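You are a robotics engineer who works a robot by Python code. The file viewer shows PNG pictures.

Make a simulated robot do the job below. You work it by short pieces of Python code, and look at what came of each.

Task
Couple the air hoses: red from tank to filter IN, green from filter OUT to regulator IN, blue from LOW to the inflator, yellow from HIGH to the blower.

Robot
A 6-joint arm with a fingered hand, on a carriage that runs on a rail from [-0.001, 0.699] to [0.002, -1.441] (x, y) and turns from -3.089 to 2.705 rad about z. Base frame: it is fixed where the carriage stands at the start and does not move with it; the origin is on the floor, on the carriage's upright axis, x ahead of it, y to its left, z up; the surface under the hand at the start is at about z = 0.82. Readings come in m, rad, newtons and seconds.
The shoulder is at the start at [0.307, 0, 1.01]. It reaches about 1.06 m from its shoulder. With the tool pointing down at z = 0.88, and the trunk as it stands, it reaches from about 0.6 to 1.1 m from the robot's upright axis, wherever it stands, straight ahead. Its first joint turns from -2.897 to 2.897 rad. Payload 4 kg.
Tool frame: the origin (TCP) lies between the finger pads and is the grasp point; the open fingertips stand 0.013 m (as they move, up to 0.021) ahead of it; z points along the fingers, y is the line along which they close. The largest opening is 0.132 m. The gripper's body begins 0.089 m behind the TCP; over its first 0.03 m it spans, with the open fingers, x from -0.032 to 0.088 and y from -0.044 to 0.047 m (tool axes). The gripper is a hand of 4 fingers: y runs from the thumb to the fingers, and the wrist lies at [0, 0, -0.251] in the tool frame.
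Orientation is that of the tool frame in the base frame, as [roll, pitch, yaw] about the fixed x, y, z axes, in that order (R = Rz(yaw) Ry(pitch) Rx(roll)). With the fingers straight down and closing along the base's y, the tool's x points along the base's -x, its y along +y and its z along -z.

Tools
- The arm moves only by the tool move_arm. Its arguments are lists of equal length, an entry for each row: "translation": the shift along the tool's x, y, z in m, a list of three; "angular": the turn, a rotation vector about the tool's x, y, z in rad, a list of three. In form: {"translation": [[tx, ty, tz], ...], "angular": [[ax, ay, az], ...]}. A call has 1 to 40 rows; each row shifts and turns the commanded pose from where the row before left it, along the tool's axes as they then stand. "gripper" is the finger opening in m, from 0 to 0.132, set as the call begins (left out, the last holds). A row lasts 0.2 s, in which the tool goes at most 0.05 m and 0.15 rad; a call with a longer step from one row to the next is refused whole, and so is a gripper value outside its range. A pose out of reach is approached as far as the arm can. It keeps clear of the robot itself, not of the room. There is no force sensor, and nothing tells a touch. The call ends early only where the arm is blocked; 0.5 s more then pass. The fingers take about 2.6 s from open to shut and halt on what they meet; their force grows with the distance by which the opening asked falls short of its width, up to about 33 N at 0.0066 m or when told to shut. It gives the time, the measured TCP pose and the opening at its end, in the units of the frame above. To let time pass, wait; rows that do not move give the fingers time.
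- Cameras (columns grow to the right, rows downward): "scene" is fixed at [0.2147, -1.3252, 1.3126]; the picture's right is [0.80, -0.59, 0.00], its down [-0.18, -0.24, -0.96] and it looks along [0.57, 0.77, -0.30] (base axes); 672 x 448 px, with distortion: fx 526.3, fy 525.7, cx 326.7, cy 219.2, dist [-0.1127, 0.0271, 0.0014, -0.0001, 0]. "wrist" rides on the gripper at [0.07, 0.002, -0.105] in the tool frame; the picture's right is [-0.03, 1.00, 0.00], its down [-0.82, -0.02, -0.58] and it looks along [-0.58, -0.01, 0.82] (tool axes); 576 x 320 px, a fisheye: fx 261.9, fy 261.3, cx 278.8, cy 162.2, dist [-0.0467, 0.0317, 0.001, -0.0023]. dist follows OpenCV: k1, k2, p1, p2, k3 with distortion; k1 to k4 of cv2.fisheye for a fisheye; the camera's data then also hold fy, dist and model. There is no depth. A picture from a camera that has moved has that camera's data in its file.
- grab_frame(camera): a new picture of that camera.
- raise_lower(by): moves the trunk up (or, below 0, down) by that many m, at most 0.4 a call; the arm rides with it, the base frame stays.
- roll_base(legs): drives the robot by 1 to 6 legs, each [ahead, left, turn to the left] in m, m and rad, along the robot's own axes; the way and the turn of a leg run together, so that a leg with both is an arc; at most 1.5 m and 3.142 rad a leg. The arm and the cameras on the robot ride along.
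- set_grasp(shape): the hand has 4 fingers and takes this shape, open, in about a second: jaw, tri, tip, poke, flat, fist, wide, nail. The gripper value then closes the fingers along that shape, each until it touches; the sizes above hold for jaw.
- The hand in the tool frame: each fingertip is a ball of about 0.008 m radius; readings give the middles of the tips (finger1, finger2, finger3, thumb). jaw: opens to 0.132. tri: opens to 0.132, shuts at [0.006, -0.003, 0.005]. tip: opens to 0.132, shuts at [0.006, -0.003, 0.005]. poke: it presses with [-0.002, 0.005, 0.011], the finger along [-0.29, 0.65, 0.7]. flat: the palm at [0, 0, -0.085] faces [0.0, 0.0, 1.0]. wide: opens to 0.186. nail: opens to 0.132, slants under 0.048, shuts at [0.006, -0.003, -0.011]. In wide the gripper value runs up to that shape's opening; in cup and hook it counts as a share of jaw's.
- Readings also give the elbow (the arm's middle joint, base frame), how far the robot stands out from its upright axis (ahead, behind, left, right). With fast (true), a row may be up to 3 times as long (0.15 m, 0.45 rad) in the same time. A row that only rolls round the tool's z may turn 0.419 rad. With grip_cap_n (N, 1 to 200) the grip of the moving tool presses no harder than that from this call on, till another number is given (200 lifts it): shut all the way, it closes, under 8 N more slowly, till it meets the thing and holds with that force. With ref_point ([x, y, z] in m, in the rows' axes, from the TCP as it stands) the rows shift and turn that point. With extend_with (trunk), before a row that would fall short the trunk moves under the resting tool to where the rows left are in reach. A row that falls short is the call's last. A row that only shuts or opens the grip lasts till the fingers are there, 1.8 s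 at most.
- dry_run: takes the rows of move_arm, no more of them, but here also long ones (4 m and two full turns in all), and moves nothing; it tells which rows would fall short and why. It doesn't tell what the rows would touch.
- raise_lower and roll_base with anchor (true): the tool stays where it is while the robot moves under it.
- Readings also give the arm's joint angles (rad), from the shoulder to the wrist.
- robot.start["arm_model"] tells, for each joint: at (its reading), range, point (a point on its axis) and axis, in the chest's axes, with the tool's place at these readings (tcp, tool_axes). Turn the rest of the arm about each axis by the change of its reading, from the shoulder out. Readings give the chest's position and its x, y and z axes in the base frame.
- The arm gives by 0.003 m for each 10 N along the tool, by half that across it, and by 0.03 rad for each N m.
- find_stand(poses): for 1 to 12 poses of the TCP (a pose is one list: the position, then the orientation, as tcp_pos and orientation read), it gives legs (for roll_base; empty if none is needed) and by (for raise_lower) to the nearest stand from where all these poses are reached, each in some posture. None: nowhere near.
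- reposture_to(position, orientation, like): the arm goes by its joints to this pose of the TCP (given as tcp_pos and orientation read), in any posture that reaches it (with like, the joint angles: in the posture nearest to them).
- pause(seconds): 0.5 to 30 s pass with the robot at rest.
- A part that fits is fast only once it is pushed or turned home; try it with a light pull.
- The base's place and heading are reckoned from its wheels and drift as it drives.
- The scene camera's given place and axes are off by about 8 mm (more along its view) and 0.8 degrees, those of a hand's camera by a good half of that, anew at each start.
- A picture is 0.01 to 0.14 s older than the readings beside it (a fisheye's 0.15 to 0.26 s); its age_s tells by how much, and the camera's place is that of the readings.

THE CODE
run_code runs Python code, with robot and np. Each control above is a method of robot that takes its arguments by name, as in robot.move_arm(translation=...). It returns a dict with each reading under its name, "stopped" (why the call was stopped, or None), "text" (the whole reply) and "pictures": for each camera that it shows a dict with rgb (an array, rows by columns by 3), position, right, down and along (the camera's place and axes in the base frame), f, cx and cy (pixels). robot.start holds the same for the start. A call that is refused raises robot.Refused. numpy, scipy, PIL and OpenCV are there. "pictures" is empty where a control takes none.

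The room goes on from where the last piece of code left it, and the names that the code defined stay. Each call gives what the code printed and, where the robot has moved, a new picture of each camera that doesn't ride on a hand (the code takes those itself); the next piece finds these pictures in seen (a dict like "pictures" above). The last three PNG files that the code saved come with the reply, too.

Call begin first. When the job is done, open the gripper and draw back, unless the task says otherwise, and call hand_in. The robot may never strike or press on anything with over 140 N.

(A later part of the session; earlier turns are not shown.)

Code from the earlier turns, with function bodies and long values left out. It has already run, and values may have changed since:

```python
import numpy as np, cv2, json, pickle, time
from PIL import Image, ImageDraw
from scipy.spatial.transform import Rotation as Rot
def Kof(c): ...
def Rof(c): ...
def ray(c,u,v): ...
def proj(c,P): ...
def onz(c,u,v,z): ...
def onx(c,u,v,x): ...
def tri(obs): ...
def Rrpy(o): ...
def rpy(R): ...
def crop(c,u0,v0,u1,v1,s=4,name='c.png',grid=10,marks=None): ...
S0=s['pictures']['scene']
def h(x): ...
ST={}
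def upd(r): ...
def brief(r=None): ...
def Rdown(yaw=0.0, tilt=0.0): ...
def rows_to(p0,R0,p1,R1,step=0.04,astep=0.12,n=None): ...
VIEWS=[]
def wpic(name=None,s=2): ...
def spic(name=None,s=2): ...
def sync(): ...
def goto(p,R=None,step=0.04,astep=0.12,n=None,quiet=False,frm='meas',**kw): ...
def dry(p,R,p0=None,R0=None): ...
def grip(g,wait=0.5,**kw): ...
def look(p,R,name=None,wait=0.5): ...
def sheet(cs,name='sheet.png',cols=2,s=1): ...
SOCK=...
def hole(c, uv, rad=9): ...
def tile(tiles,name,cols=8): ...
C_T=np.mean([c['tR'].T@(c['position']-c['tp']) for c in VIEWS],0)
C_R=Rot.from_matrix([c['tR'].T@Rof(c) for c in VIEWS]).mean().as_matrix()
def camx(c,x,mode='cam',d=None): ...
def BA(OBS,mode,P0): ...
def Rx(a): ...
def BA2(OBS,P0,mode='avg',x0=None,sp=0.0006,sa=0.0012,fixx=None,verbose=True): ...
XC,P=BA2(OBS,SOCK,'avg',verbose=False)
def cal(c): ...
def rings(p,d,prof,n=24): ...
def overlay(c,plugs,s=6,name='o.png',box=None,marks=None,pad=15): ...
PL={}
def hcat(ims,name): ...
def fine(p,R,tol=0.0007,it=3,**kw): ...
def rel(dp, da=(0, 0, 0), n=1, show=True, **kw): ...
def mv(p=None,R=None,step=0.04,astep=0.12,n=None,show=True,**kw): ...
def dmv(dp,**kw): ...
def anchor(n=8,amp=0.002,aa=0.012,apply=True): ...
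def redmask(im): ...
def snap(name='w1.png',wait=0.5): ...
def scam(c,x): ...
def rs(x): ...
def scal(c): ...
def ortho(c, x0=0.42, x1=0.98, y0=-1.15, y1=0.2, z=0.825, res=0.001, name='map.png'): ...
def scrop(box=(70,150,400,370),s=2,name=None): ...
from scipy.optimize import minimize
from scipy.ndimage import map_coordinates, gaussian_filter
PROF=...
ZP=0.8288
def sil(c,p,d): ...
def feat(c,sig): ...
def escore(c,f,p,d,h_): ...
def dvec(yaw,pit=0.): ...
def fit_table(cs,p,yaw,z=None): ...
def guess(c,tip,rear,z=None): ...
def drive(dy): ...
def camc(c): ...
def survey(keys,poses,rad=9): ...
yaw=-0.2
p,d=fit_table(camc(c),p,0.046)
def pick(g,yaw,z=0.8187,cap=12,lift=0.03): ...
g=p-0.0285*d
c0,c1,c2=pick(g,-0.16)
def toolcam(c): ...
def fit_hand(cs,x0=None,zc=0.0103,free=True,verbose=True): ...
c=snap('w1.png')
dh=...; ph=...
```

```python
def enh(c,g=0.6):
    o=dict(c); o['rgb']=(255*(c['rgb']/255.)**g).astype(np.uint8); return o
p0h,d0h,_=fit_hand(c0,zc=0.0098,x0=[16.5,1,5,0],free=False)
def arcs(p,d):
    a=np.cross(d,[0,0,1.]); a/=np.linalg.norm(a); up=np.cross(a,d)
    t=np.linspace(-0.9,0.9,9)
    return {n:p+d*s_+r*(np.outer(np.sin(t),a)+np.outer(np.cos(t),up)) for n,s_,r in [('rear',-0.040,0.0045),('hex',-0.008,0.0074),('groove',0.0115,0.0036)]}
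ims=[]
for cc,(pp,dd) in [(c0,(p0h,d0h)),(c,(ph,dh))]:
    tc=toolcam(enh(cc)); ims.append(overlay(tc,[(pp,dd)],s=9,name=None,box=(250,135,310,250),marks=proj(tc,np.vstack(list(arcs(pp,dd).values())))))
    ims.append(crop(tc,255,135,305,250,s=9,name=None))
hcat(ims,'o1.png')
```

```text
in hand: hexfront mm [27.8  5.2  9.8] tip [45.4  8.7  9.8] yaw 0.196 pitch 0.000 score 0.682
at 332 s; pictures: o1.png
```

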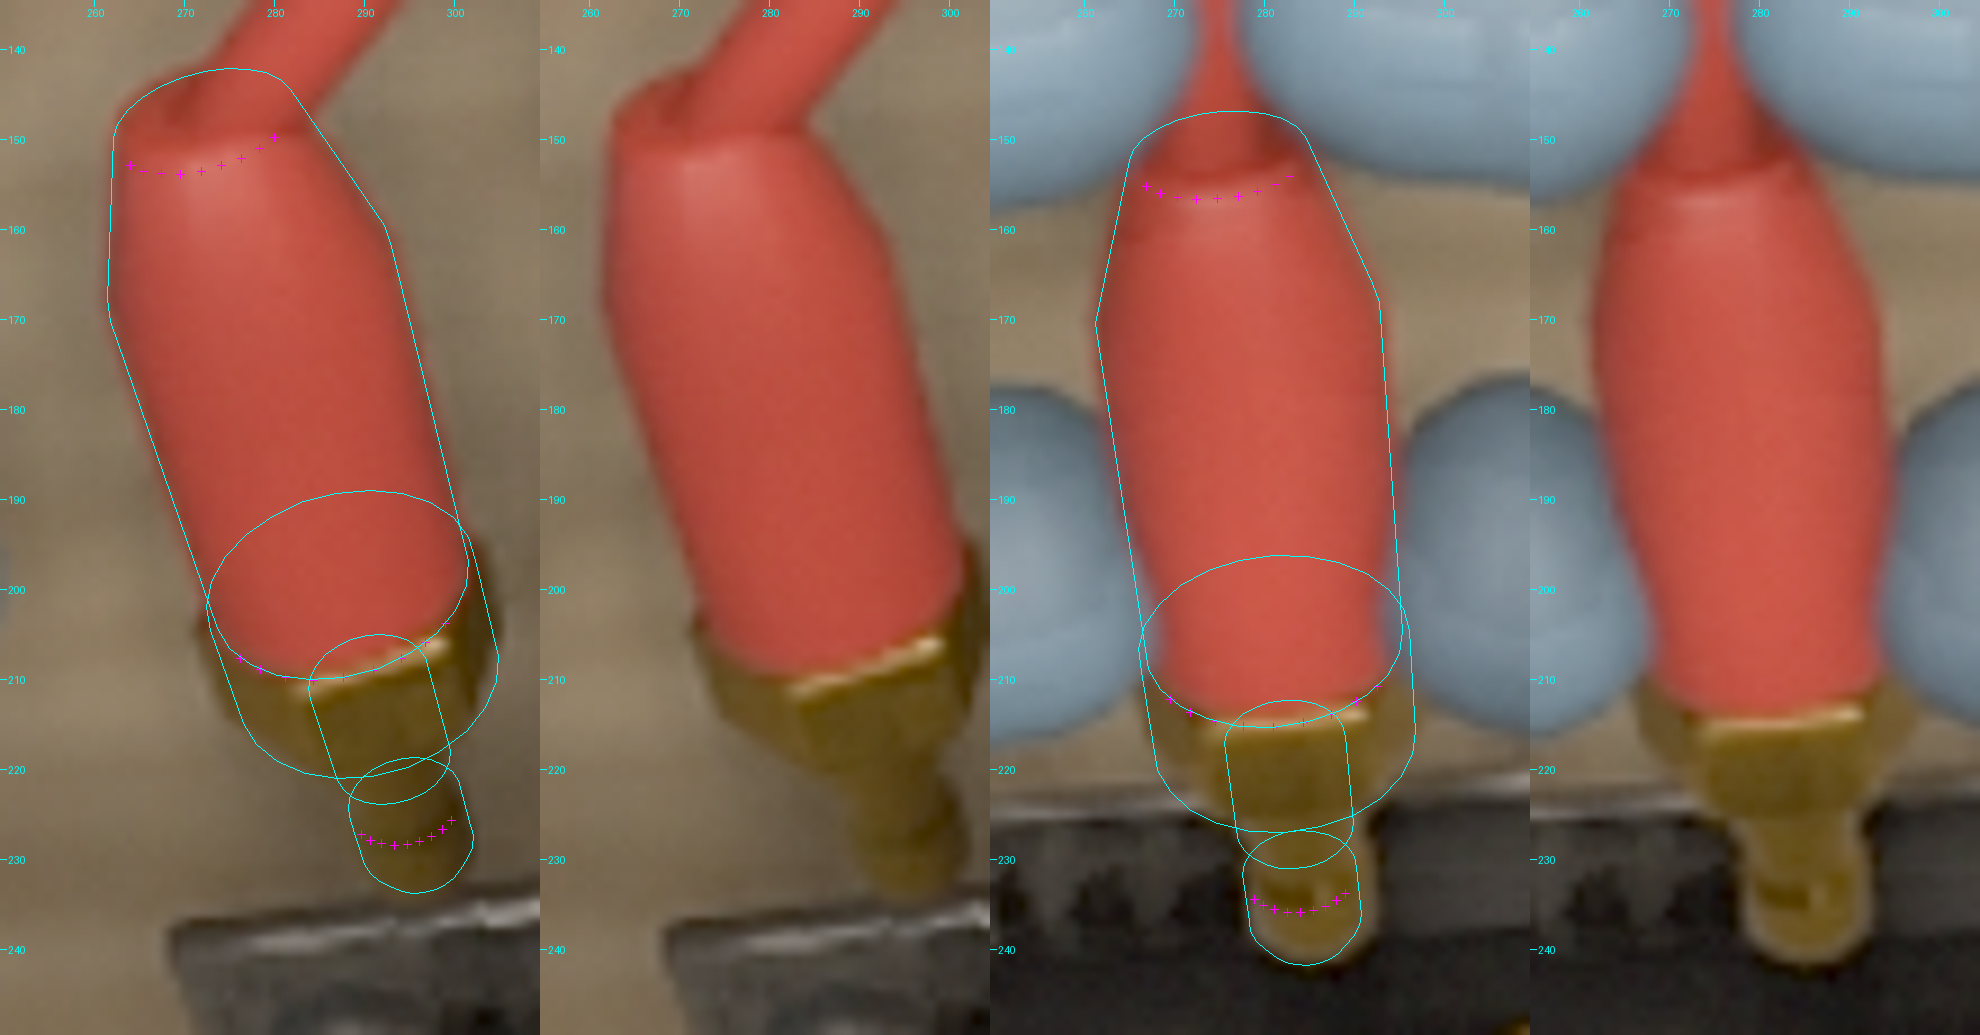

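```python
MT=np.diag([-1.,1,-1])
def inworld(ph,dh,p=None,R=None):
    p=ST['cp'] if p is None else p; R=ST['cR'] if R is None else R
    return p+R@MT@ph, R@MT@dh
def pose_for(ph,dh,S,gap,roll=0.,axis=np.array([1.,0,0])):
    # hand pose that puts the plug on the socket's axis, tip `gap` in front of the face
    R0=Rdown(0); v=R0@MT@dh
    w=np.cross(v,axis); Ra=Rot.from_rotvec(w/max(np.linalg.norm(w),1e-12)*np.arccos(np.clip(v@axis,-1,1))).as_matrix()
    R=Rot.from_rotvec(axis*roll).as_matrix()@Ra@R0
    tip=np.array(S)-axis*gap
    return tip-R@MT@(ph+0.018*dh),R
ph=np.array([0.0315,0.0009,0.0111]); dh=dvec(0.067,0.07)
sc=spic(); u,v=proj(scal(sc),ST['p']).astype(int)
overlay(scal(sc),[inworld(ph,dh)],s=14,name='o1.png',box=(u-25,v-25,u+30,v+12))
P,R=pose_for(ph,dh,SOCK['tank'],-0.018,roll=0.35); print(P,rpy(R),'wrist',P+R@[0,0,-0.251],'box',P+R@[-0.05,0,-0.125])
print(dry(P,R))
```

```text
[ 0.8361 -0.0252  0.8617] [ 2.7933 -0.0887  3.1027] wrist [ 0.8537 -0.1116  1.0967] box [ 0.8947 -0.0702  0.9743]
every row is in reach
fingertips at the last pose, as now bent (base frame): [[0.82, -0.023, 0.876], [0.856, -0.019, 0.875], [0.854, -0.043, 0.866], [0.819, -0.038, 0.87]]
at 332 s; pictures: scene, o1.png
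```

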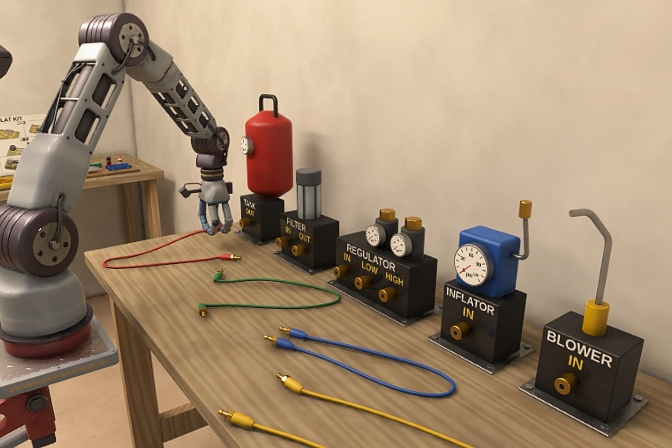

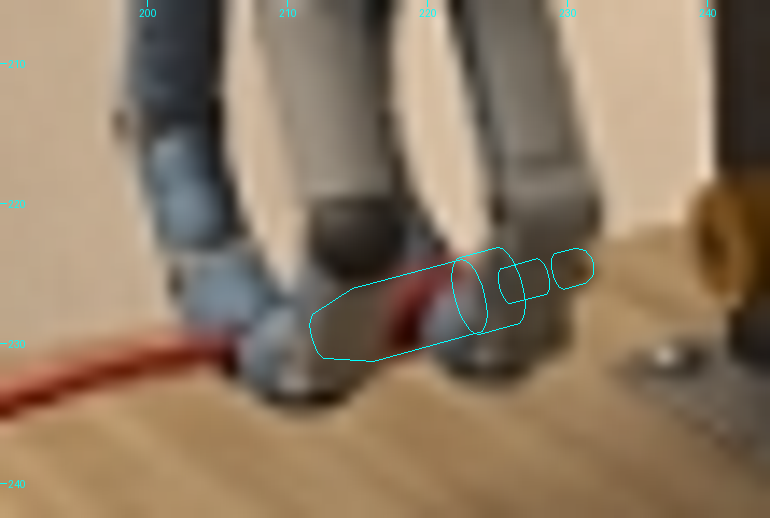

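```python
scc=scal(S0)
def ony(c,u,v,y):
    o,d=ray(c,u,v); return o+d*(y-o[1])/d[1]
ct=ony(scc,269,150,-0.03); print('tank centre',ct)
for u in (246,292):
    o,d=ray(scc,u,150); dd=d[:2]/np.linalg.norm(d[:2]); e=ct[:2]-o[:2]; print('radius',abs(e[0]*dd[1]-e[1]*dd[0]))
dh2=dvec(0.067,0.04); ph2=ph+0.018*dh-0.018*dh2
ROLL=0.5
P,R=pose_for(ph2,dh2,SOCK['tank'],-0.018,roll=ROLL); print(P,'wrist',P+R@[0,0,-0.251],'box',P+R@[-0.052,0.02,-0.10],P+R@[-0.052,0.02,-0.135])
P,R=pose_for(ph2,dh2,SOCK['tank'],0.035,roll=ROLL); mv(P,R,step=0.01,astep=0.05)
anchor(6)
P,R=pose_for(ph2,dh2,SOCK['tank'],0.012,roll=ROLL); mv(P,R,step=0.005); c=snap('w1.png')
def show_align(c,ph,dh,S,name='o1.png',s=8,box=(245,135,325,290)):
    tc=toolcam(enh(c,0.7)); cc=camc(c)
    uv=proj(cc,S); b=hole(c,uv,6)
    cm=dict(c); cm['tp']=c['cp']; cm['tR']=c['cR']; uvc=proj(camx(cm,XC,'tcp'),S)
    print('socket predicted (readings)',uv,'(command)',uvc,'seen',None if b is None else b[0])
    ax=np.array([ph+s_*dh for s_ in (0.018,0.024,0.030)])
    return overlay(tc,[(ph,dh)],s=s,name=name,box=box,marks=np.vstack([proj(tc,ax),uvc]))
show_align(c,ph,dh,SOCK['tank'],s=6); fit_hand(c)
```

```text
tank centre [ 0.9668 -0.03    1.0677]
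radius 0.06462621614357544
radius 0.06504976045954436
[ 0.8364 -0.0234  0.8611] wrist [ 0.8465 -0.1439  1.0811] box [ 0.8936 -0.0559  0.9548] [ 0.895  -0.0727  0.9855]
t 334.9 cmd [ 0.7834 -0.0234  0.8611] err mm [-1.2  0.1 -0.4] aerr [ 0.001 -0.001  0.004] gap 0.0056 
anchor mean mm [-0.15  0.55  0.13] rad [-0.0014  0.003   0.0046] sd [0.6  0.19 0.52] [0.0026 0.001  0.002 ]
t 340.1 cmd [ 0.8064 -0.0234  0.8611] err mm [ 1.4 -0.6 -0.3] aerr [ 0.004 -0.003 -0.004] gap 0.0056 
socket predicted (readings) [288.3532 249.408 ] (command) [286.9562 250.4413] seen [287.8111 249.5073]
in hand: hexfront mm [30.2  1.2  9.8] tip [48.2  2.3  9.1] yaw 0.062 pitch -0.041 score 0.674
at 341 s; pictures: scene, w1.png, o1.png
```

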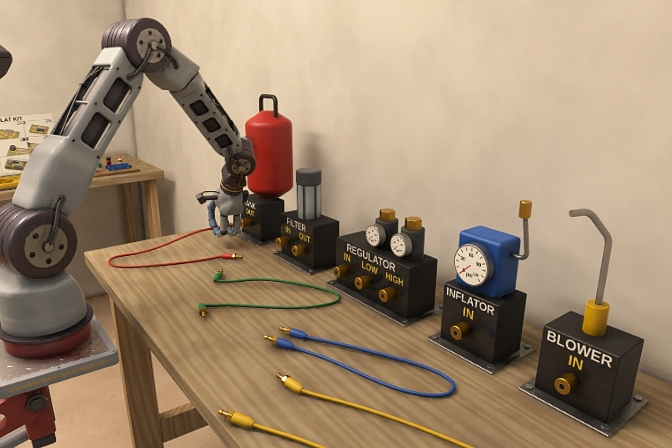

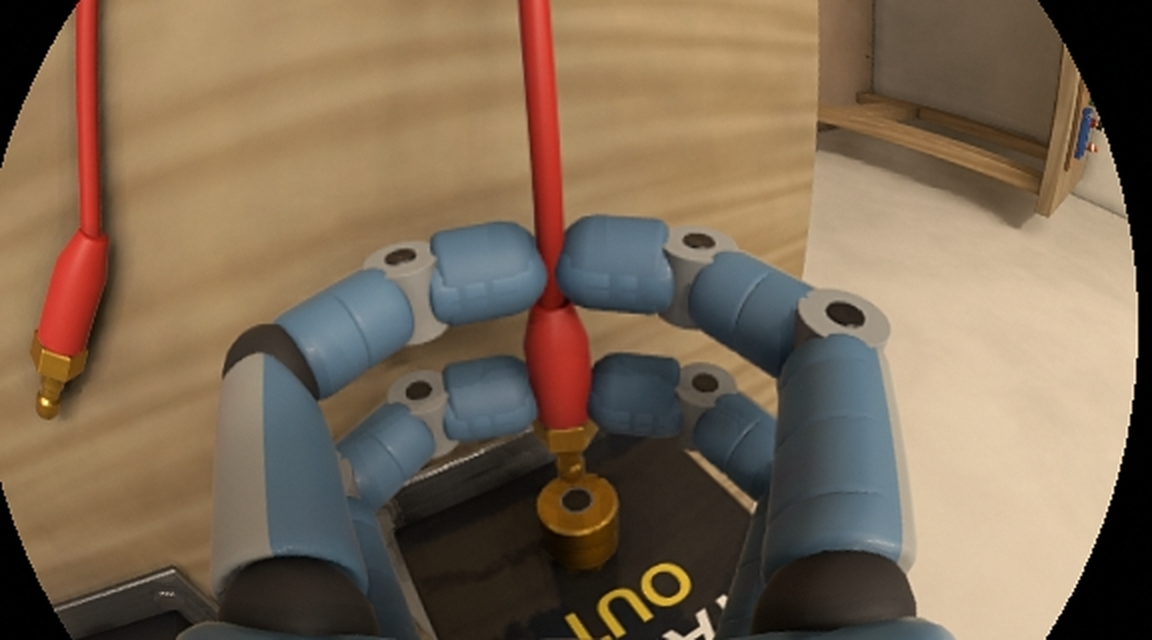

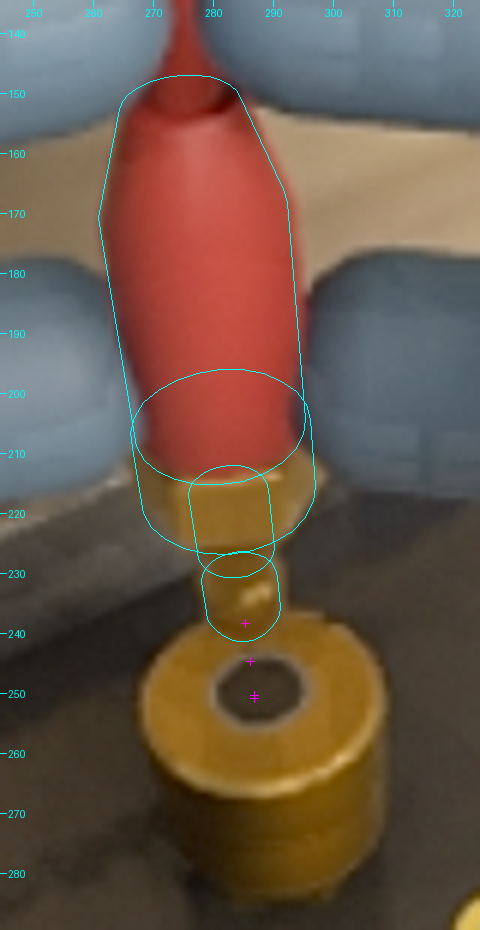

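```python
def strip(cs,name='c1.png',box=(250,135,320,280),s=4):
    hcat([crop(enh(c,0.7),*box,s=s,name=None) for c in cs],name)
cs=[]
for gap in [0.004,0.0,-0.003,-0.006]:
    P,R=pose_for(ph2,dh2,SOCK['tank'],gap,roll=ROLL); mv(P,R,step=0.003); cs.append(snap(None))
strip(cs,s=5); print(ST['r']['fingertips'])
```

```text
t 345.2 cmd [ 0.8144 -0.0234  0.8611] err mm [ 0.9 -0.5  0.3] aerr [ 0.004 -0.004 -0.007] gap 0.0056 
t 346.5 cmd [ 0.8184 -0.0234  0.8611] err mm [-0.5 -0.7 -0.1] aerr [ 0.005 -0.002 -0.005] gap 0.0056 
t 347.6 cmd [ 0.8214 -0.0234  0.8611] err mm [ 0.2 -0.   0.2] aerr [ 0.002 -0.001 -0.005] gap 0.0056 
t 348.6 cmd [ 0.8244 -0.0234  0.8611] err mm [-0.9  0.3  0.4] aerr [ 0.003 -0.003 -0.003] gap 0.0055 
[[0.0181, 0.007, -0.0102], [-0.0175, 0.012, -0.0122], [-0.0174, -0.0127, -0.011], [0.0172, -0.0099, -0.0105]]
at 349 s; pictures: scene, c1.png
```

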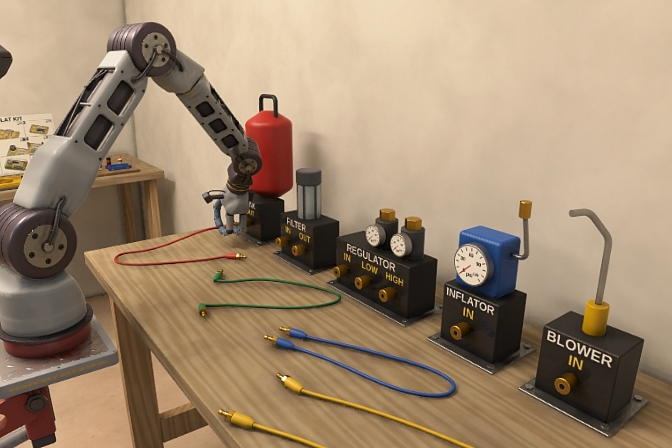

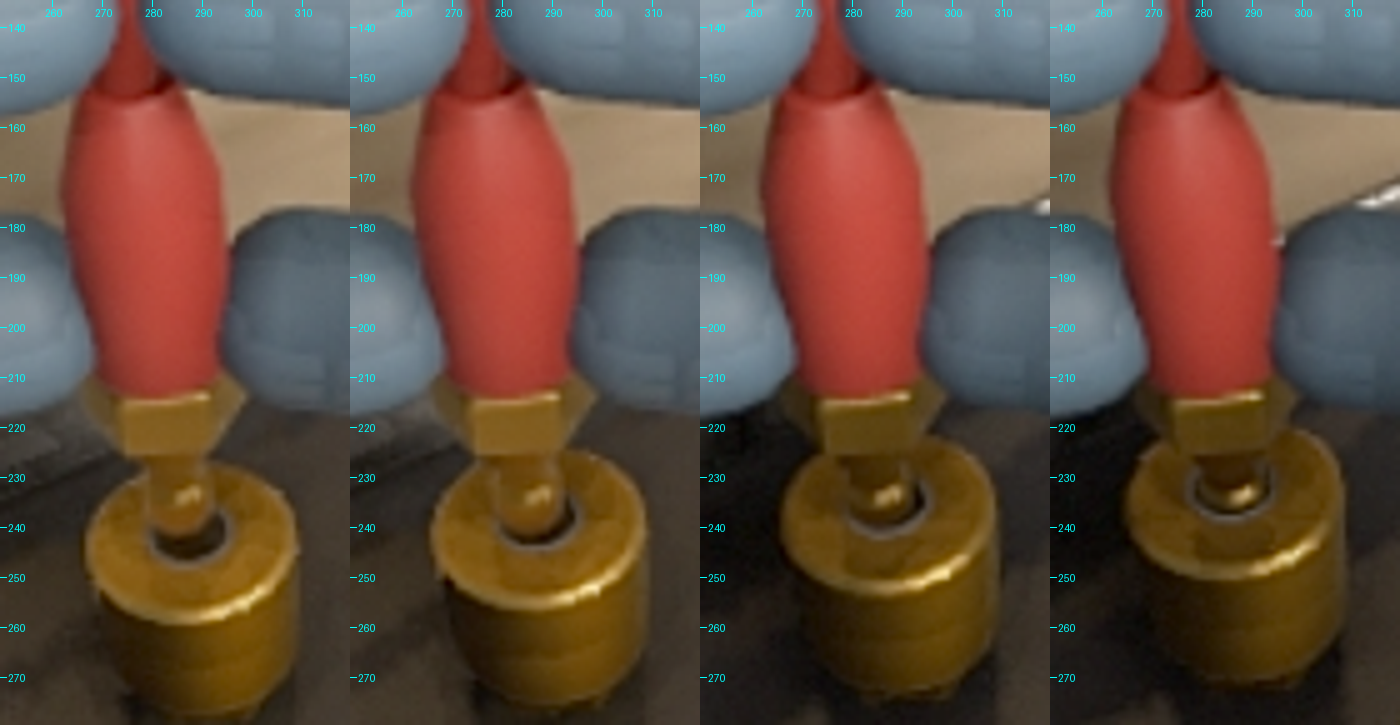

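```python
cs=[]
for gap in [-0.009,-0.012,-0.015,-0.018]:
    P,R=pose_for(ph2,dh2,SOCK['tank'],gap,roll=ROLL); mv(P,R,step=0.003); cs.append(snap(None))
strip(cs,s=5); print(ST['r']['fingertips'])
```

```text
t 349.9 cmd [ 0.8274 -0.0234  0.8611] err mm [-0.9 -1.   0.8] aerr [ 0.003 -0.003 -0.001] gap 0.0055 
t 350.8 cmd [ 0.8304 -0.0234  0.8611] err mm [-1.8 -1.4  0.1] aerr [ 0.002 -0.004  0.001] gap 0.0055 
t 351.9 cmd [ 0.8334 -0.0234  0.8611] err mm [-3.4 -1.5 -0. ] aerr [ 0.003 -0.002 -0.002] gap 0.0055 
t 352.9 cmd [ 0.8364 -0.0234  0.8611] err mm [-4.6 -0.4 -0.6] aerr [ 0.001 -0.002 -0.001] gap 0.0055 
[[0.0181, 0.007, -0.0102], [-0.0181, 0.0124, -0.0123], [-0.0174, -0.0127, -0.011], [0.0172, -0.0099, -0.0105]]
at 354 s; pictures: scene, c1.png
```

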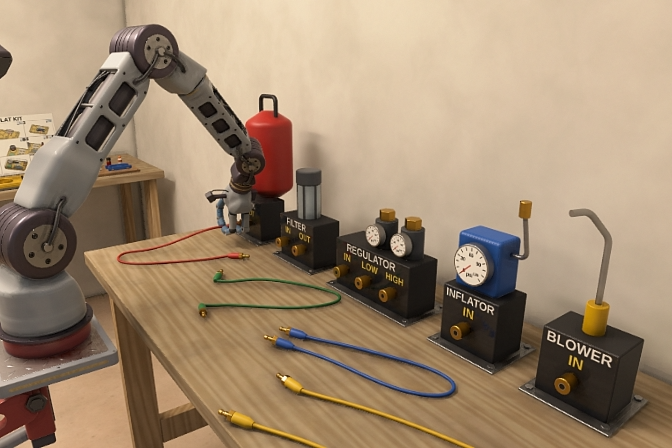

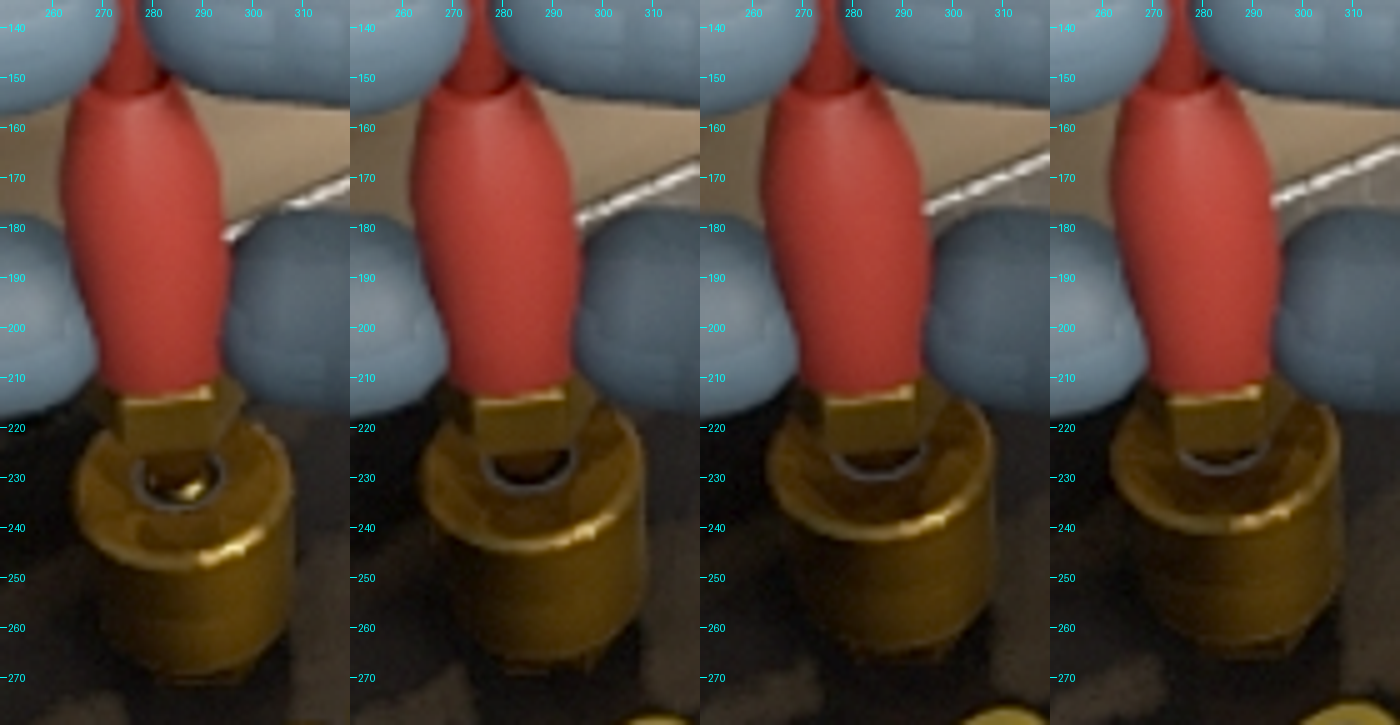

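```python
cs=[]
grip(0.0,wait=0.5,grip_cap_n=20)
for gap in [-0.020,-0.022,-0.024,-0.026]:
    P,R=pose_for(ph2,dh2,SOCK['tank'],gap,roll=ROLL); mv(P,R,step=0.003); cs.append(snap(None))
strip(cs,s=5); print(ST['r']['fingertips'])
```

```text
gap 0.0051 [[0.0179, 0.0064, -0.0102], [-0.0181, 0.0124, -0.0123], [-0.0181, -0.0133, -0.0122], [0.0172, -0.0099, -0.0105]]
t 355.3 cmd [ 0.8384 -0.0234  0.8611] err mm [-4.6 -0.3  0.3] aerr [ 0.002 -0.003  0.001] gap 0.0051 
t 356.3 cmd [ 0.8404 -0.0234  0.8611] err mm [-4.1 -0.1 -0.3] aerr [ 0.002 -0.003  0.001] gap 0.0051 
t 357.6 cmd [ 0.8424 -0.0234  0.8611] err mm [-4.6 -0.4 -0.7] aerr [ 0.002 -0.002  0.001] gap 0.0051 
t 358.4 cmd [ 0.8444 -0.0234  0.8611] err mm [-6.4 -0.3 -0.7] aerr [ 0.002 -0.002  0.001] gap 0.0051 
[[0.0179, 0.0064, -0.0102], [-0.0181, 0.0124, -0.0123], [-0.0181, -0.0133, -0.0122], [0.0172, -0.0099, -0.0105]]
at 359 s; pictures: scene, c1.png
```

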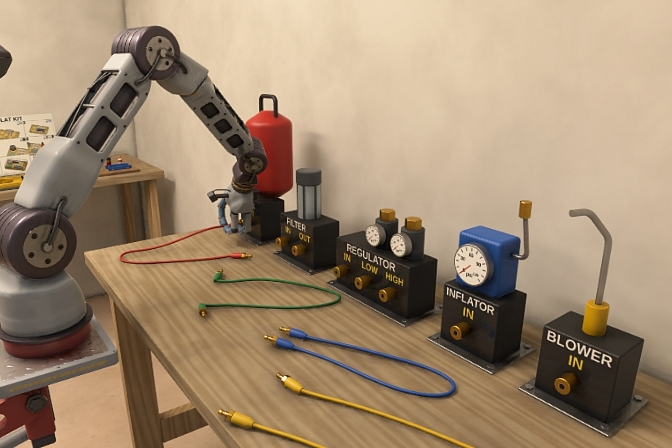

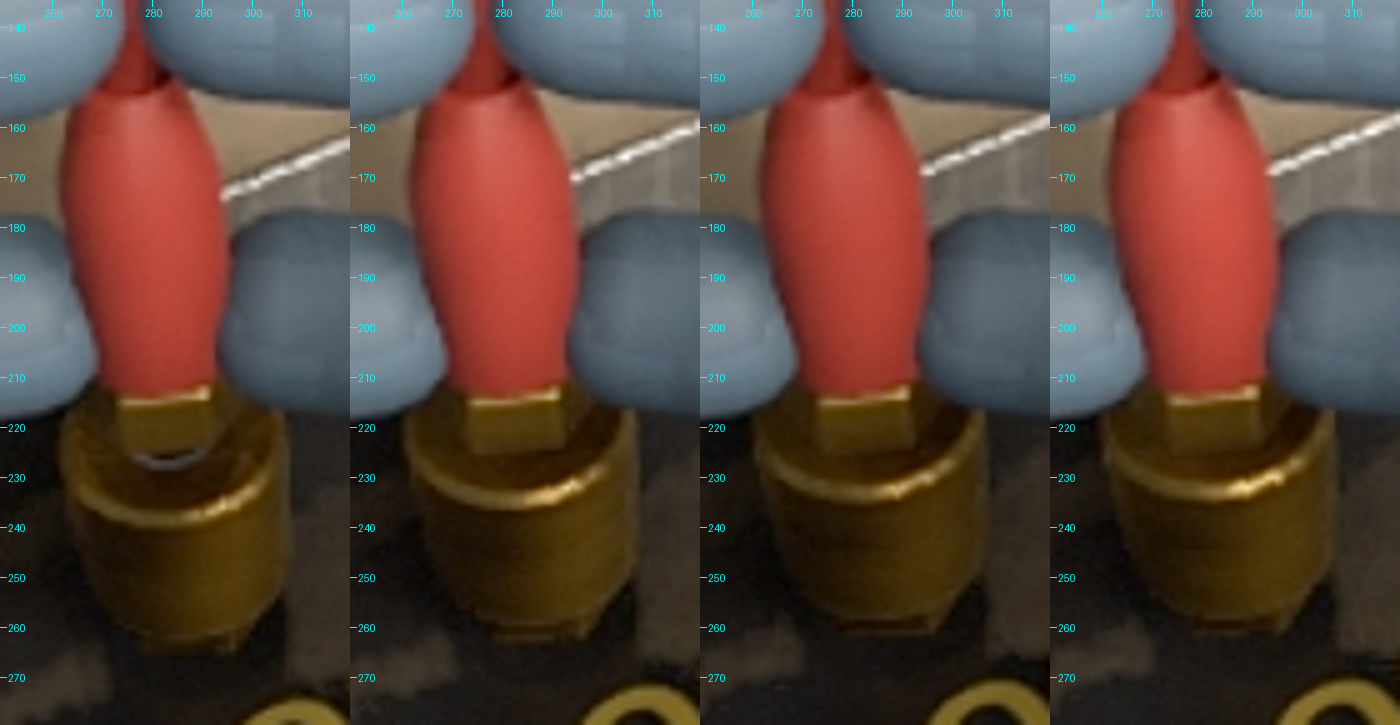

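```python
cs=[cs[-1]]
for gap in [-0.0195,-0.0175,-0.0165,-0.0195]:
    P,R=pose_for(ph2,dh2,SOCK['tank'],gap,roll=ROLL); mv(P,R,step=0.003); cs.append(snap(None))
strip(cs,s=4); print(ST['r']['fingertips'])
```

```text
t 359.7 cmd [ 0.8379 -0.0234  0.8611] err mm [-0.5 -0.6 -0.5] aerr [ 0.002 -0.005 -0.   ] gap 0.0051 
t 360.6 cmd [ 0.8359 -0.0234  0.8611] err mm [ 1.  -0.5  0.9] aerr [ 0.003 -0.004 -0.001] gap 0.0051 
t 361.5 cmd [ 0.8349 -0.0234  0.8611] err mm [ 1.9 -0.5  0.7] aerr [ 0.001 -0.002 -0.   ] gap 0.0051 
t 362.4 cmd [ 0.8379 -0.0234  0.8611] err mm [-0.9 -0.5  0.7] aerr [-0.    -0.001  0.001] gap 0.0051 
[[0.0179, 0.0064, -0.0102], [-0.0181, 0.0124, -0.0123], [-0.0176, -0.0132, -0.0114], [0.0172, -0.0099, -0.0105]]
at 363 s; pictures: scene, c1.png
```

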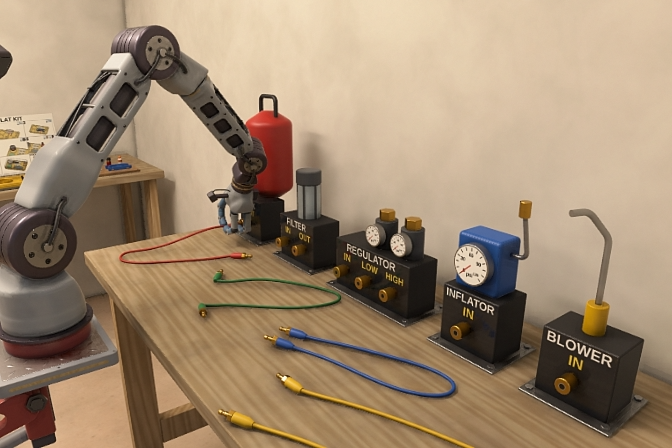

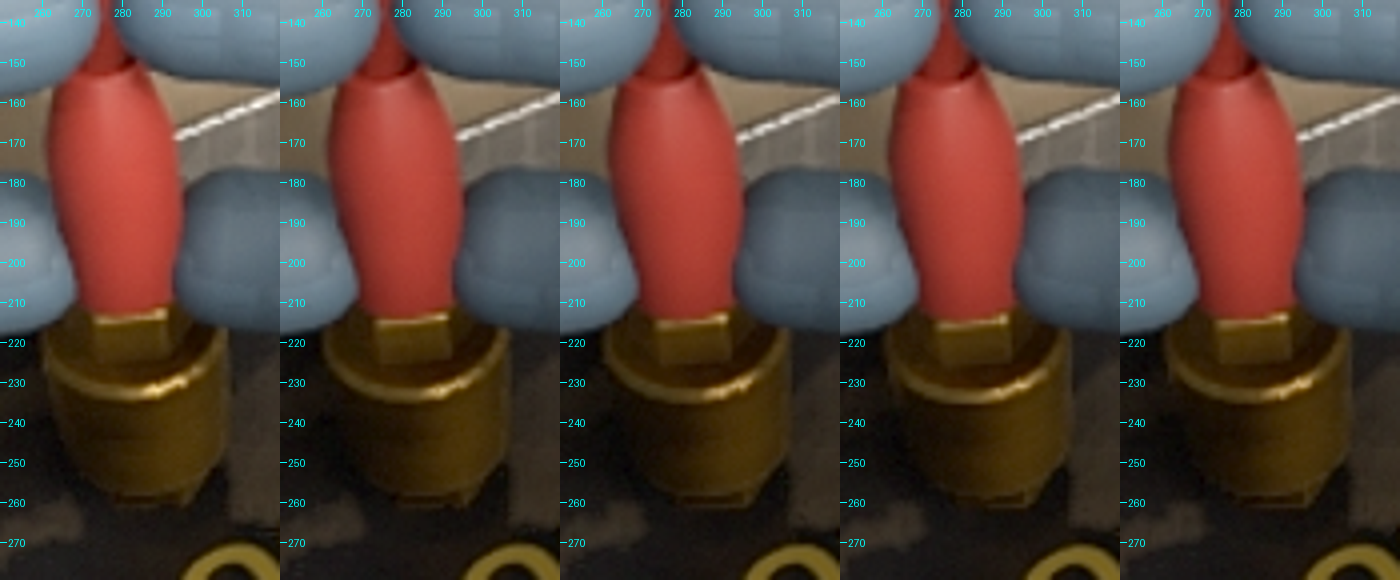

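```python
def release(open_=0.03):
    grip(open_,wait=0.7)
    R=ST['cR']; mv(ST['cp']+np.array([-0.008,0,0])+R@[0,0,-0.004],step=0.006,show=False)
    mv(ST['cp']+np.array([-0.012,0,0])+R@[0,0,-0.03],step=0.01,show=False)
    mv(ST['cp']+np.array([-0.03,0,0.02]),step=0.02,show=False)
release()
mv([0.77,-0.09,0.92],Rdown(0)); c=snap('w1.png')
sc=spic(); crop(sc,100,190,320,320,s=5,name='c1.png',grid=0)
```

```text
gap 0.0313 [[0.0182, 0.0233, -0.0106], [-0.0176, 0.023, -0.0104], [-0.0176, -0.023, -0.0114], [0.0178, -0.0237, -0.0105]]
t 368.9 cmd [ 0.77 -0.09  0.92] err mm [ 0.2 -1.4  0.2] aerr [ 0.006 -0.004  0.004] gap 0.0312
at 369 s; pictures: scene, w1.png, c1.png
```

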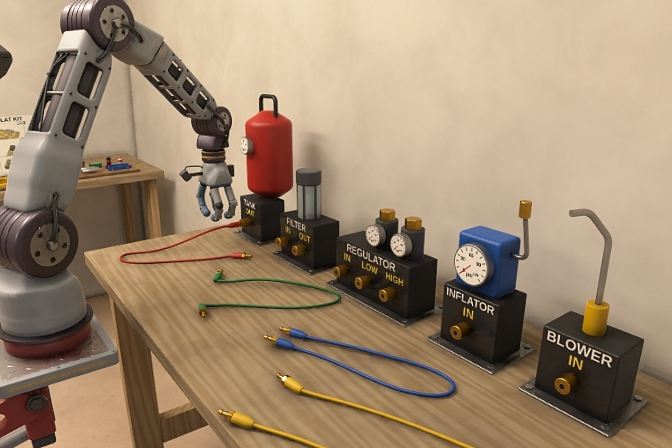

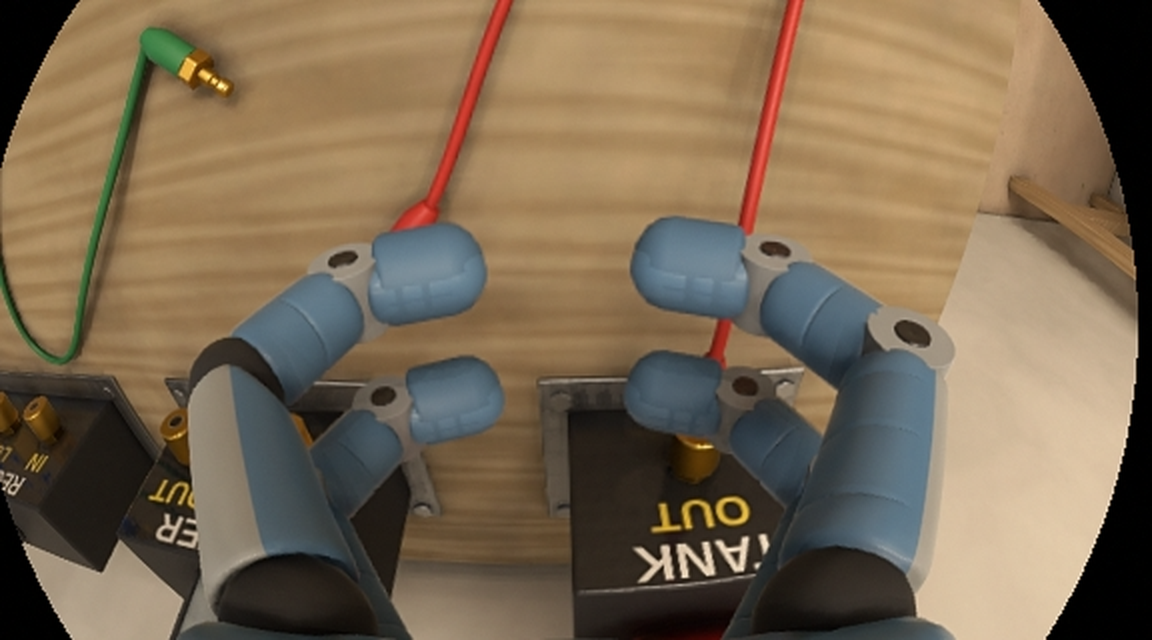

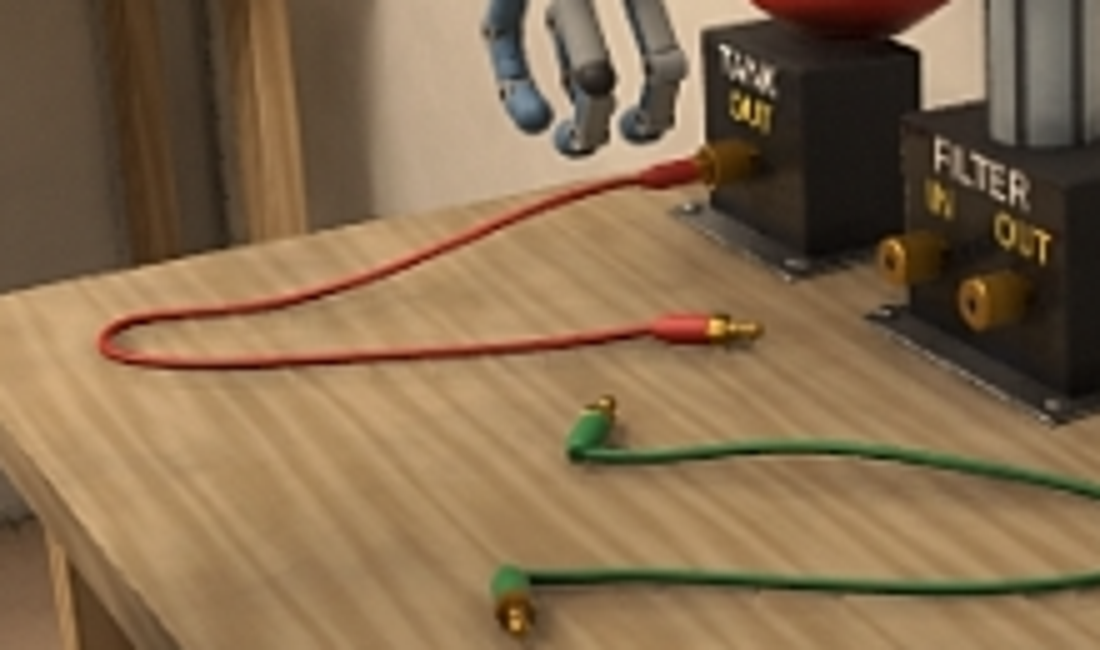

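```python
mv([0.79,-0.16,0.90],Rdown(-0.6)); c=snap('w1.png')
cc=camc(c); print(proj(cc,[0.7945,-0.17,ZP]))
```

```text
t 371.0 cmd [ 0.79 -0.16  0.9 ] err mm [-0.6 -1.2 -1.5] aerr [ 0.003  0.    -0.003] gap 0.0312 
[273.5656 112.4356]
at 371 s; pictures: scene, w1.png
```

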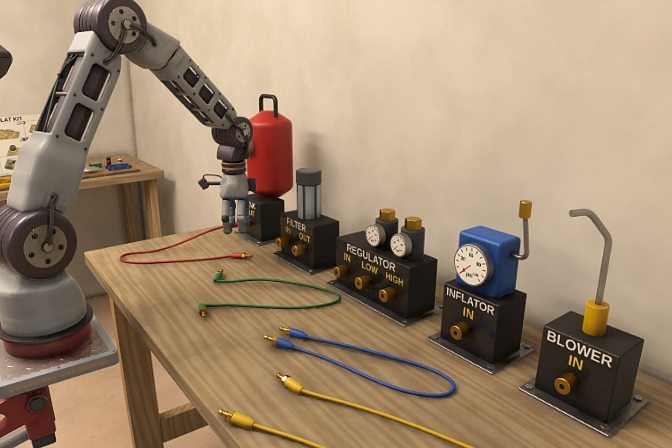

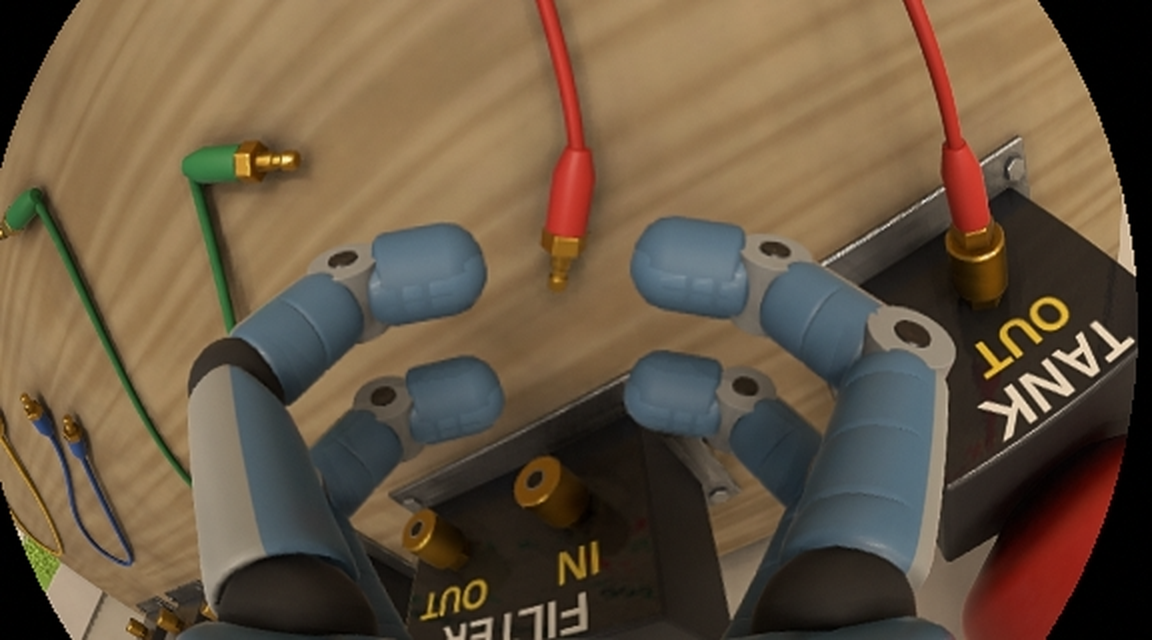

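```python
def arcs(p,d):
    a=np.cross(d,[0,0,1.]); a/=np.linalg.norm(a); up=np.cross(a,d)
    t=np.linspace(-0.7,0.7,5)
    return {n:p+d*s_+r*(np.outer(np.sin(t),a)+np.outer(np.cos(t),up)) for n,s_,r in [('rear',-0.0411,0.0045),('hex',-0.0083,0.0074)]}
def hover(p,d,dyaw=0.,back=0.029,z=0.845,open_=0.03):
    yaw=np.arctan2(d[1],d[0]); g=p-back*d
    mv([g[0],g[1],z],Rdown(yaw+dyaw),step=0.015,gripper=open_,show=False); anchor(6); mv([g[0],g[1],z],Rdown(yaw+dyaw),show=False)
    c=snap('w1.png'); cc=camc(c); p,d=fit_table(cc,p,yaw); overlay(cc,[(p,d)],name='o1.png',s=5)
    return p,d
p,d=fit_table(cc,*guess(cc,(278.5,142),(289,75)))
p,d=hover(p,d,dyaw=0.1)
g=p-0.029*d; yaw=np.arctan2(d[1],d[0])
c0,c1,c2=pick(g,yaw+0.08)
```

```text
plug hexfront [ 0.8057 -0.1716  0.8288] yaw -0.77 score 0.649
anchor mean mm [-0.08 -0.44 -0.2 ] rad [ 0.0009  0.0017 -0.0016] sd [0.43 0.25 0.87] [0.0008 0.0007 0.0014]
plug hexfront [ 0.8063 -0.1721  0.8288] yaw -0.769 score 0.661
t 378.1 cmd [ 0.7855 -0.1519  0.8187] err mm [ 1.2 -0.8 -0.3] aerr [0.001 0.    0.006] gap 0.0312 
gap 0.0066 [[0.018, 0.0089, -0.0104], [-0.018, 0.0144, -0.0112], [-0.0181, -0.0147, -0.0106], [0.0189, -0.0099, -0.0097]]
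gap 0.0049 [[0.0182, 0.0073, -0.0104], [-0.0178, 0.0132, -0.0122], [-0.0174, -0.0138, -0.012], [0.0189, -0.0108, -0.0112]]
t 385.2 cmd [ 0.7855 -0.1519  0.8487] err mm [-0.1  0.3 -1.7] aerr [ 0.001 -0.001 -0.003] gap 0.0049
at 386 s; pictures: scene, o1.png, w1.png, c1.png
```

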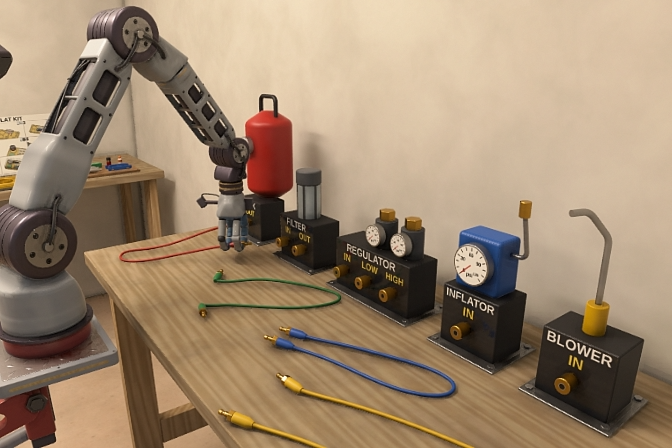

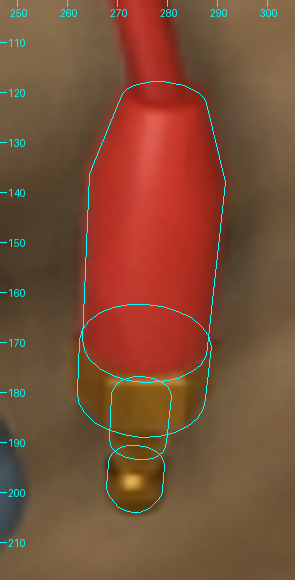

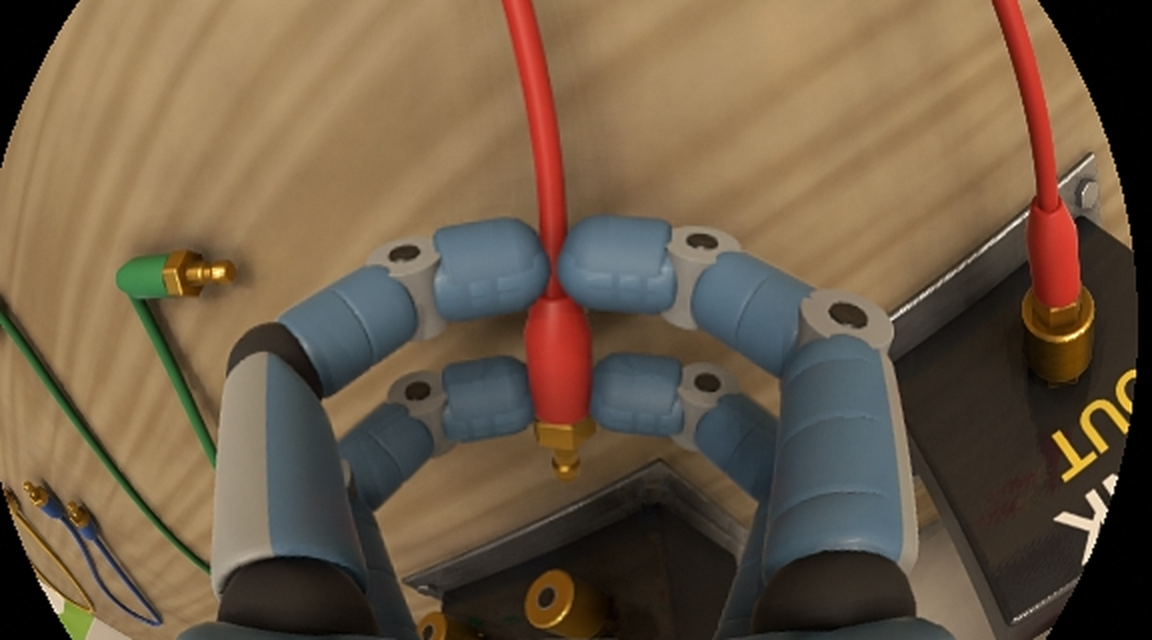

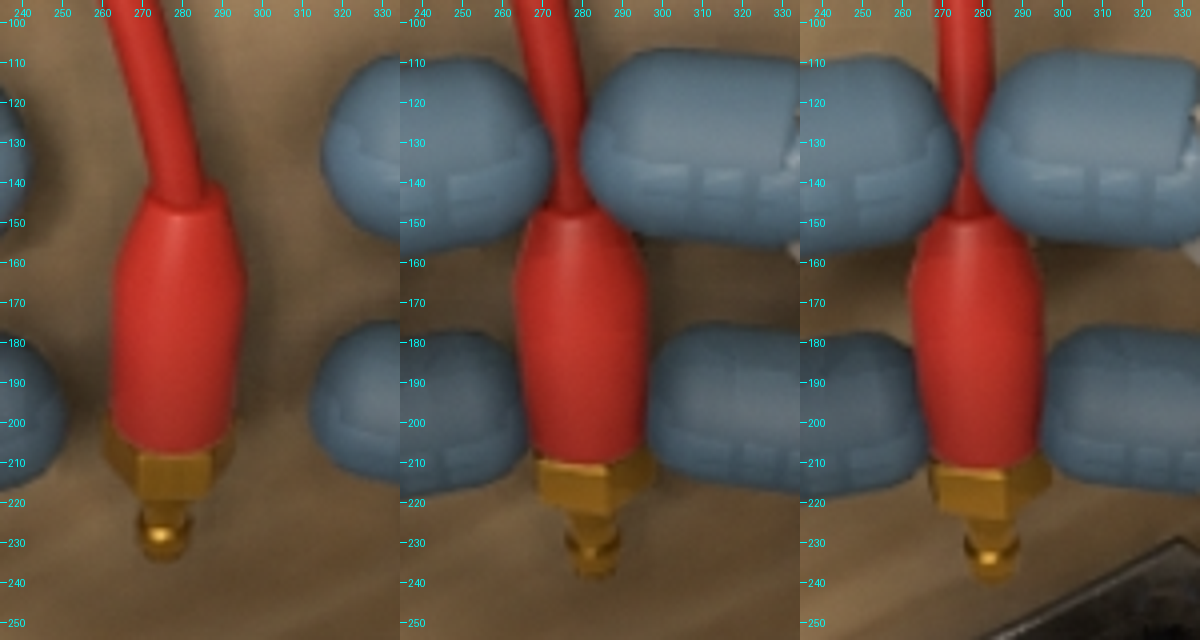

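```python
def vis_pts(c,p,d):
    a=np.cross(d,[0,0,1.]); a/=np.linalg.norm(a); up=np.cross(a,d)
    Q=[];N=[];Wt=[]
    def side(s0,s1,r0,r1,n,w):
        for t in np.linspace(0,1,n):
            ce=p+d*(s0+(s1-s0)*t); r=r0+(r1-r0)*t; v=ce-c['position']; l=np.cross(d,v); l/=np.linalg.norm(l)
            for sg in (1,-1): Q.append(ce+sg*r*l); N.append(ce+sg*(r+0.0005)*l); Wt.append(w)
    side(-0.037,-0.031,0.0054,0.00725,4,0.7); side(-0.030,-0.023,0.0074,0.0074,6,1); side(0.012,0.016,0.0036,0.0036,4,1.5); side(0.004,0.007,0.0036,0.0036,2,1.)
    for s_,r,w,tm in [(-0.0411,0.0045,2.5,0.6),(-0.0083,0.0074,1.5,0.7)]:
        for t in np.linspace(-tm,tm,7):
            q=p+d*s_+r*(np.sin(t)*a+np.cos(t)*up); Q.append(q); N.append(q+d*0.0005); Wt.append(w)
    q=proj(c,np.array(Q)); n=proj(c,np.array(N))-q; n/=np.linalg.norm(n,axis=1)[:,None]
    # end of the ball
    ce=p+d*0.0152; v=ce-c['position']; v/=np.linalg.norm(v); l=np.cross(d,v); l/=np.linalg.norm(l); m=np.cross(v,l); m*=np.sign(m@d)
    B=proj(c,rings(p,d,PROF['ball'],32)); cu=proj(c,ce); e1=proj(c,ce+m*0.001)-cu; e1/=np.linalg.norm(e1); e2=np.array([e1[1],-e1[0]])
    qs=[];ns=[]
    for t in np.linspace(-0.9,0.9,7):
        nn=np.cos(t)*e1+np.sin(t)*e2; h_=((B-cu)@nn).max(); qs.append(cu+nn*h_); ns.append(nn)
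    return np.vstack([q,qs]),np.vstack([n,ns]),np.r_[Wt,[2.0]*7]
def escore2(c,f,p,d,h_):
    q,n,w_=vis_pts(c,p,d); g=lambda z:np.stack([map_coordinates(f[...,i],[z[:,1],z[:,0]],order=1,mode='nearest') for i in range(3)],-1)
    e=np.linalg.norm(g(q+h_*n)-g(q-h_*n),axis=1); return (np.sqrt(e+0.01)*w_).sum()/w_.sum()
def feat2(c,sig):
    im=c['rgb'].astype(float)+25; L=np.log(im); f=np.stack([L[...,0]-L[...,1],(L[...,1]-L[...,2]),1.3*L.mean(2)],-1)
    return np.stack([gaussian_filter(f[...,i],sig) for i in range(3)],-1)
def fit_hand2(cs,x0=None,zc=0.0106,free=True,verbose=True):
    cs=[toolcam(c) for c in (cs if isinstance(cs,list) else [cs])]
    x=np.array([18.,0,1.,1.]) if x0 is None else np.array(x0,float)
    def pd(x): d=dvec(x[2]/30,x[3]/30); return np.array([x[0]/1e3,x[1]/1e3,zc])+0.012*d,d
    for sig,h_,st in [(1.6,1.6,1.2),(0.6,1.0,0.4)]:
        fs=[feat2(c,sig) for c in cs]
        o=minimize(lambda x:-sum(escore2(c,f,*pd(x),h_) for c,f in zip(cs,fs))/len(cs)+(1e-4 if free else 10)*x[3]**2,x,method='Nelder-Mead',options=dict(initial_simplex=np.vstack([x,x+st*np.eye(4)]),xatol=0.02,fatol=1e-5)); x=o.x
    p,d=pd(x)
    if verbose: print('in hand: hexfront mm',np.round(p*1e3,1),'tip',np.round((p+.018*d)*1e3,1),'yaw %.3f pitch %.3f score %.3f'%(x[2]/30,x[3]/30,-o.fun))
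    return p,d,x
def show_fit(c,p,d,s=7,box=(252,135,312,250)):
    tc=toolcam(enh(c,0.7)); im=crop(tc,*box,s=s,name=None); dr=ImageDraw.Draw(im)
    for u,v in vis_pts(tc,p,d)[0]:
        x,y=(u-box[0]+.5)*s,(v-box[1]+.5)*s; dr.ellipse([x-1,y-1,x+1,y+1],fill=(0,255,255))
    return im
mv([0.785,-0.19,0.87],Rdown(-0.35),step=0.01,astep=0.05)
mv([0.785,-0.2315,0.86],Rdown(-0.05),step=0.01,astep=0.05); c3=snap('w1.png')
ims=[]
for cc,zc,x0 in [(c0,0.0098,[17,0,-2,0]),(c1,0.0098,None),(c2,0.0106,None),(c3,0.0106,None)]:
    ph,dh,xh=fit_hand2(cc,x0,zc); ims.append(show_fit(cc,ph,dh))
hcat(ims,'o1.png')
```

```text
t 387.3 cmd [ 0.785 -0.19   0.87 ] err mm [ 0.1  0.5 -1.6] aerr [ 0.006 -0.001 -0.003] gap 0.0048 
t 389.0 cmd [ 0.785  -0.2315  0.86  ] err mm [-0.8  0.1 -0.3] aerr [-0.001 -0.002 -0.003] gap 0.0049 
in hand: hexfront mm [27.4 -2.2 10.1] tip [45.3 -3.7 10.5] yaw -0.082 pitch 0.025 score 0.620
in hand: hexfront mm [29.3  0.7 10.8] tip [47.2  0.9 12.4] yaw 0.010 pitch 0.087 score 0.607
in hand: hexfront mm [29.2  0.4 11.6] tip [47.2  0.7 13.1] yaw 0.019 pitch 0.085 score 0.626
in hand: hexfront mm [29.8  0.3 11.9] tip [47.7  0.7 13.8] yaw 0.023 pitch 0.108 score 0.696
at 389 s; pictures: scene, w1.png, o1.png
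```

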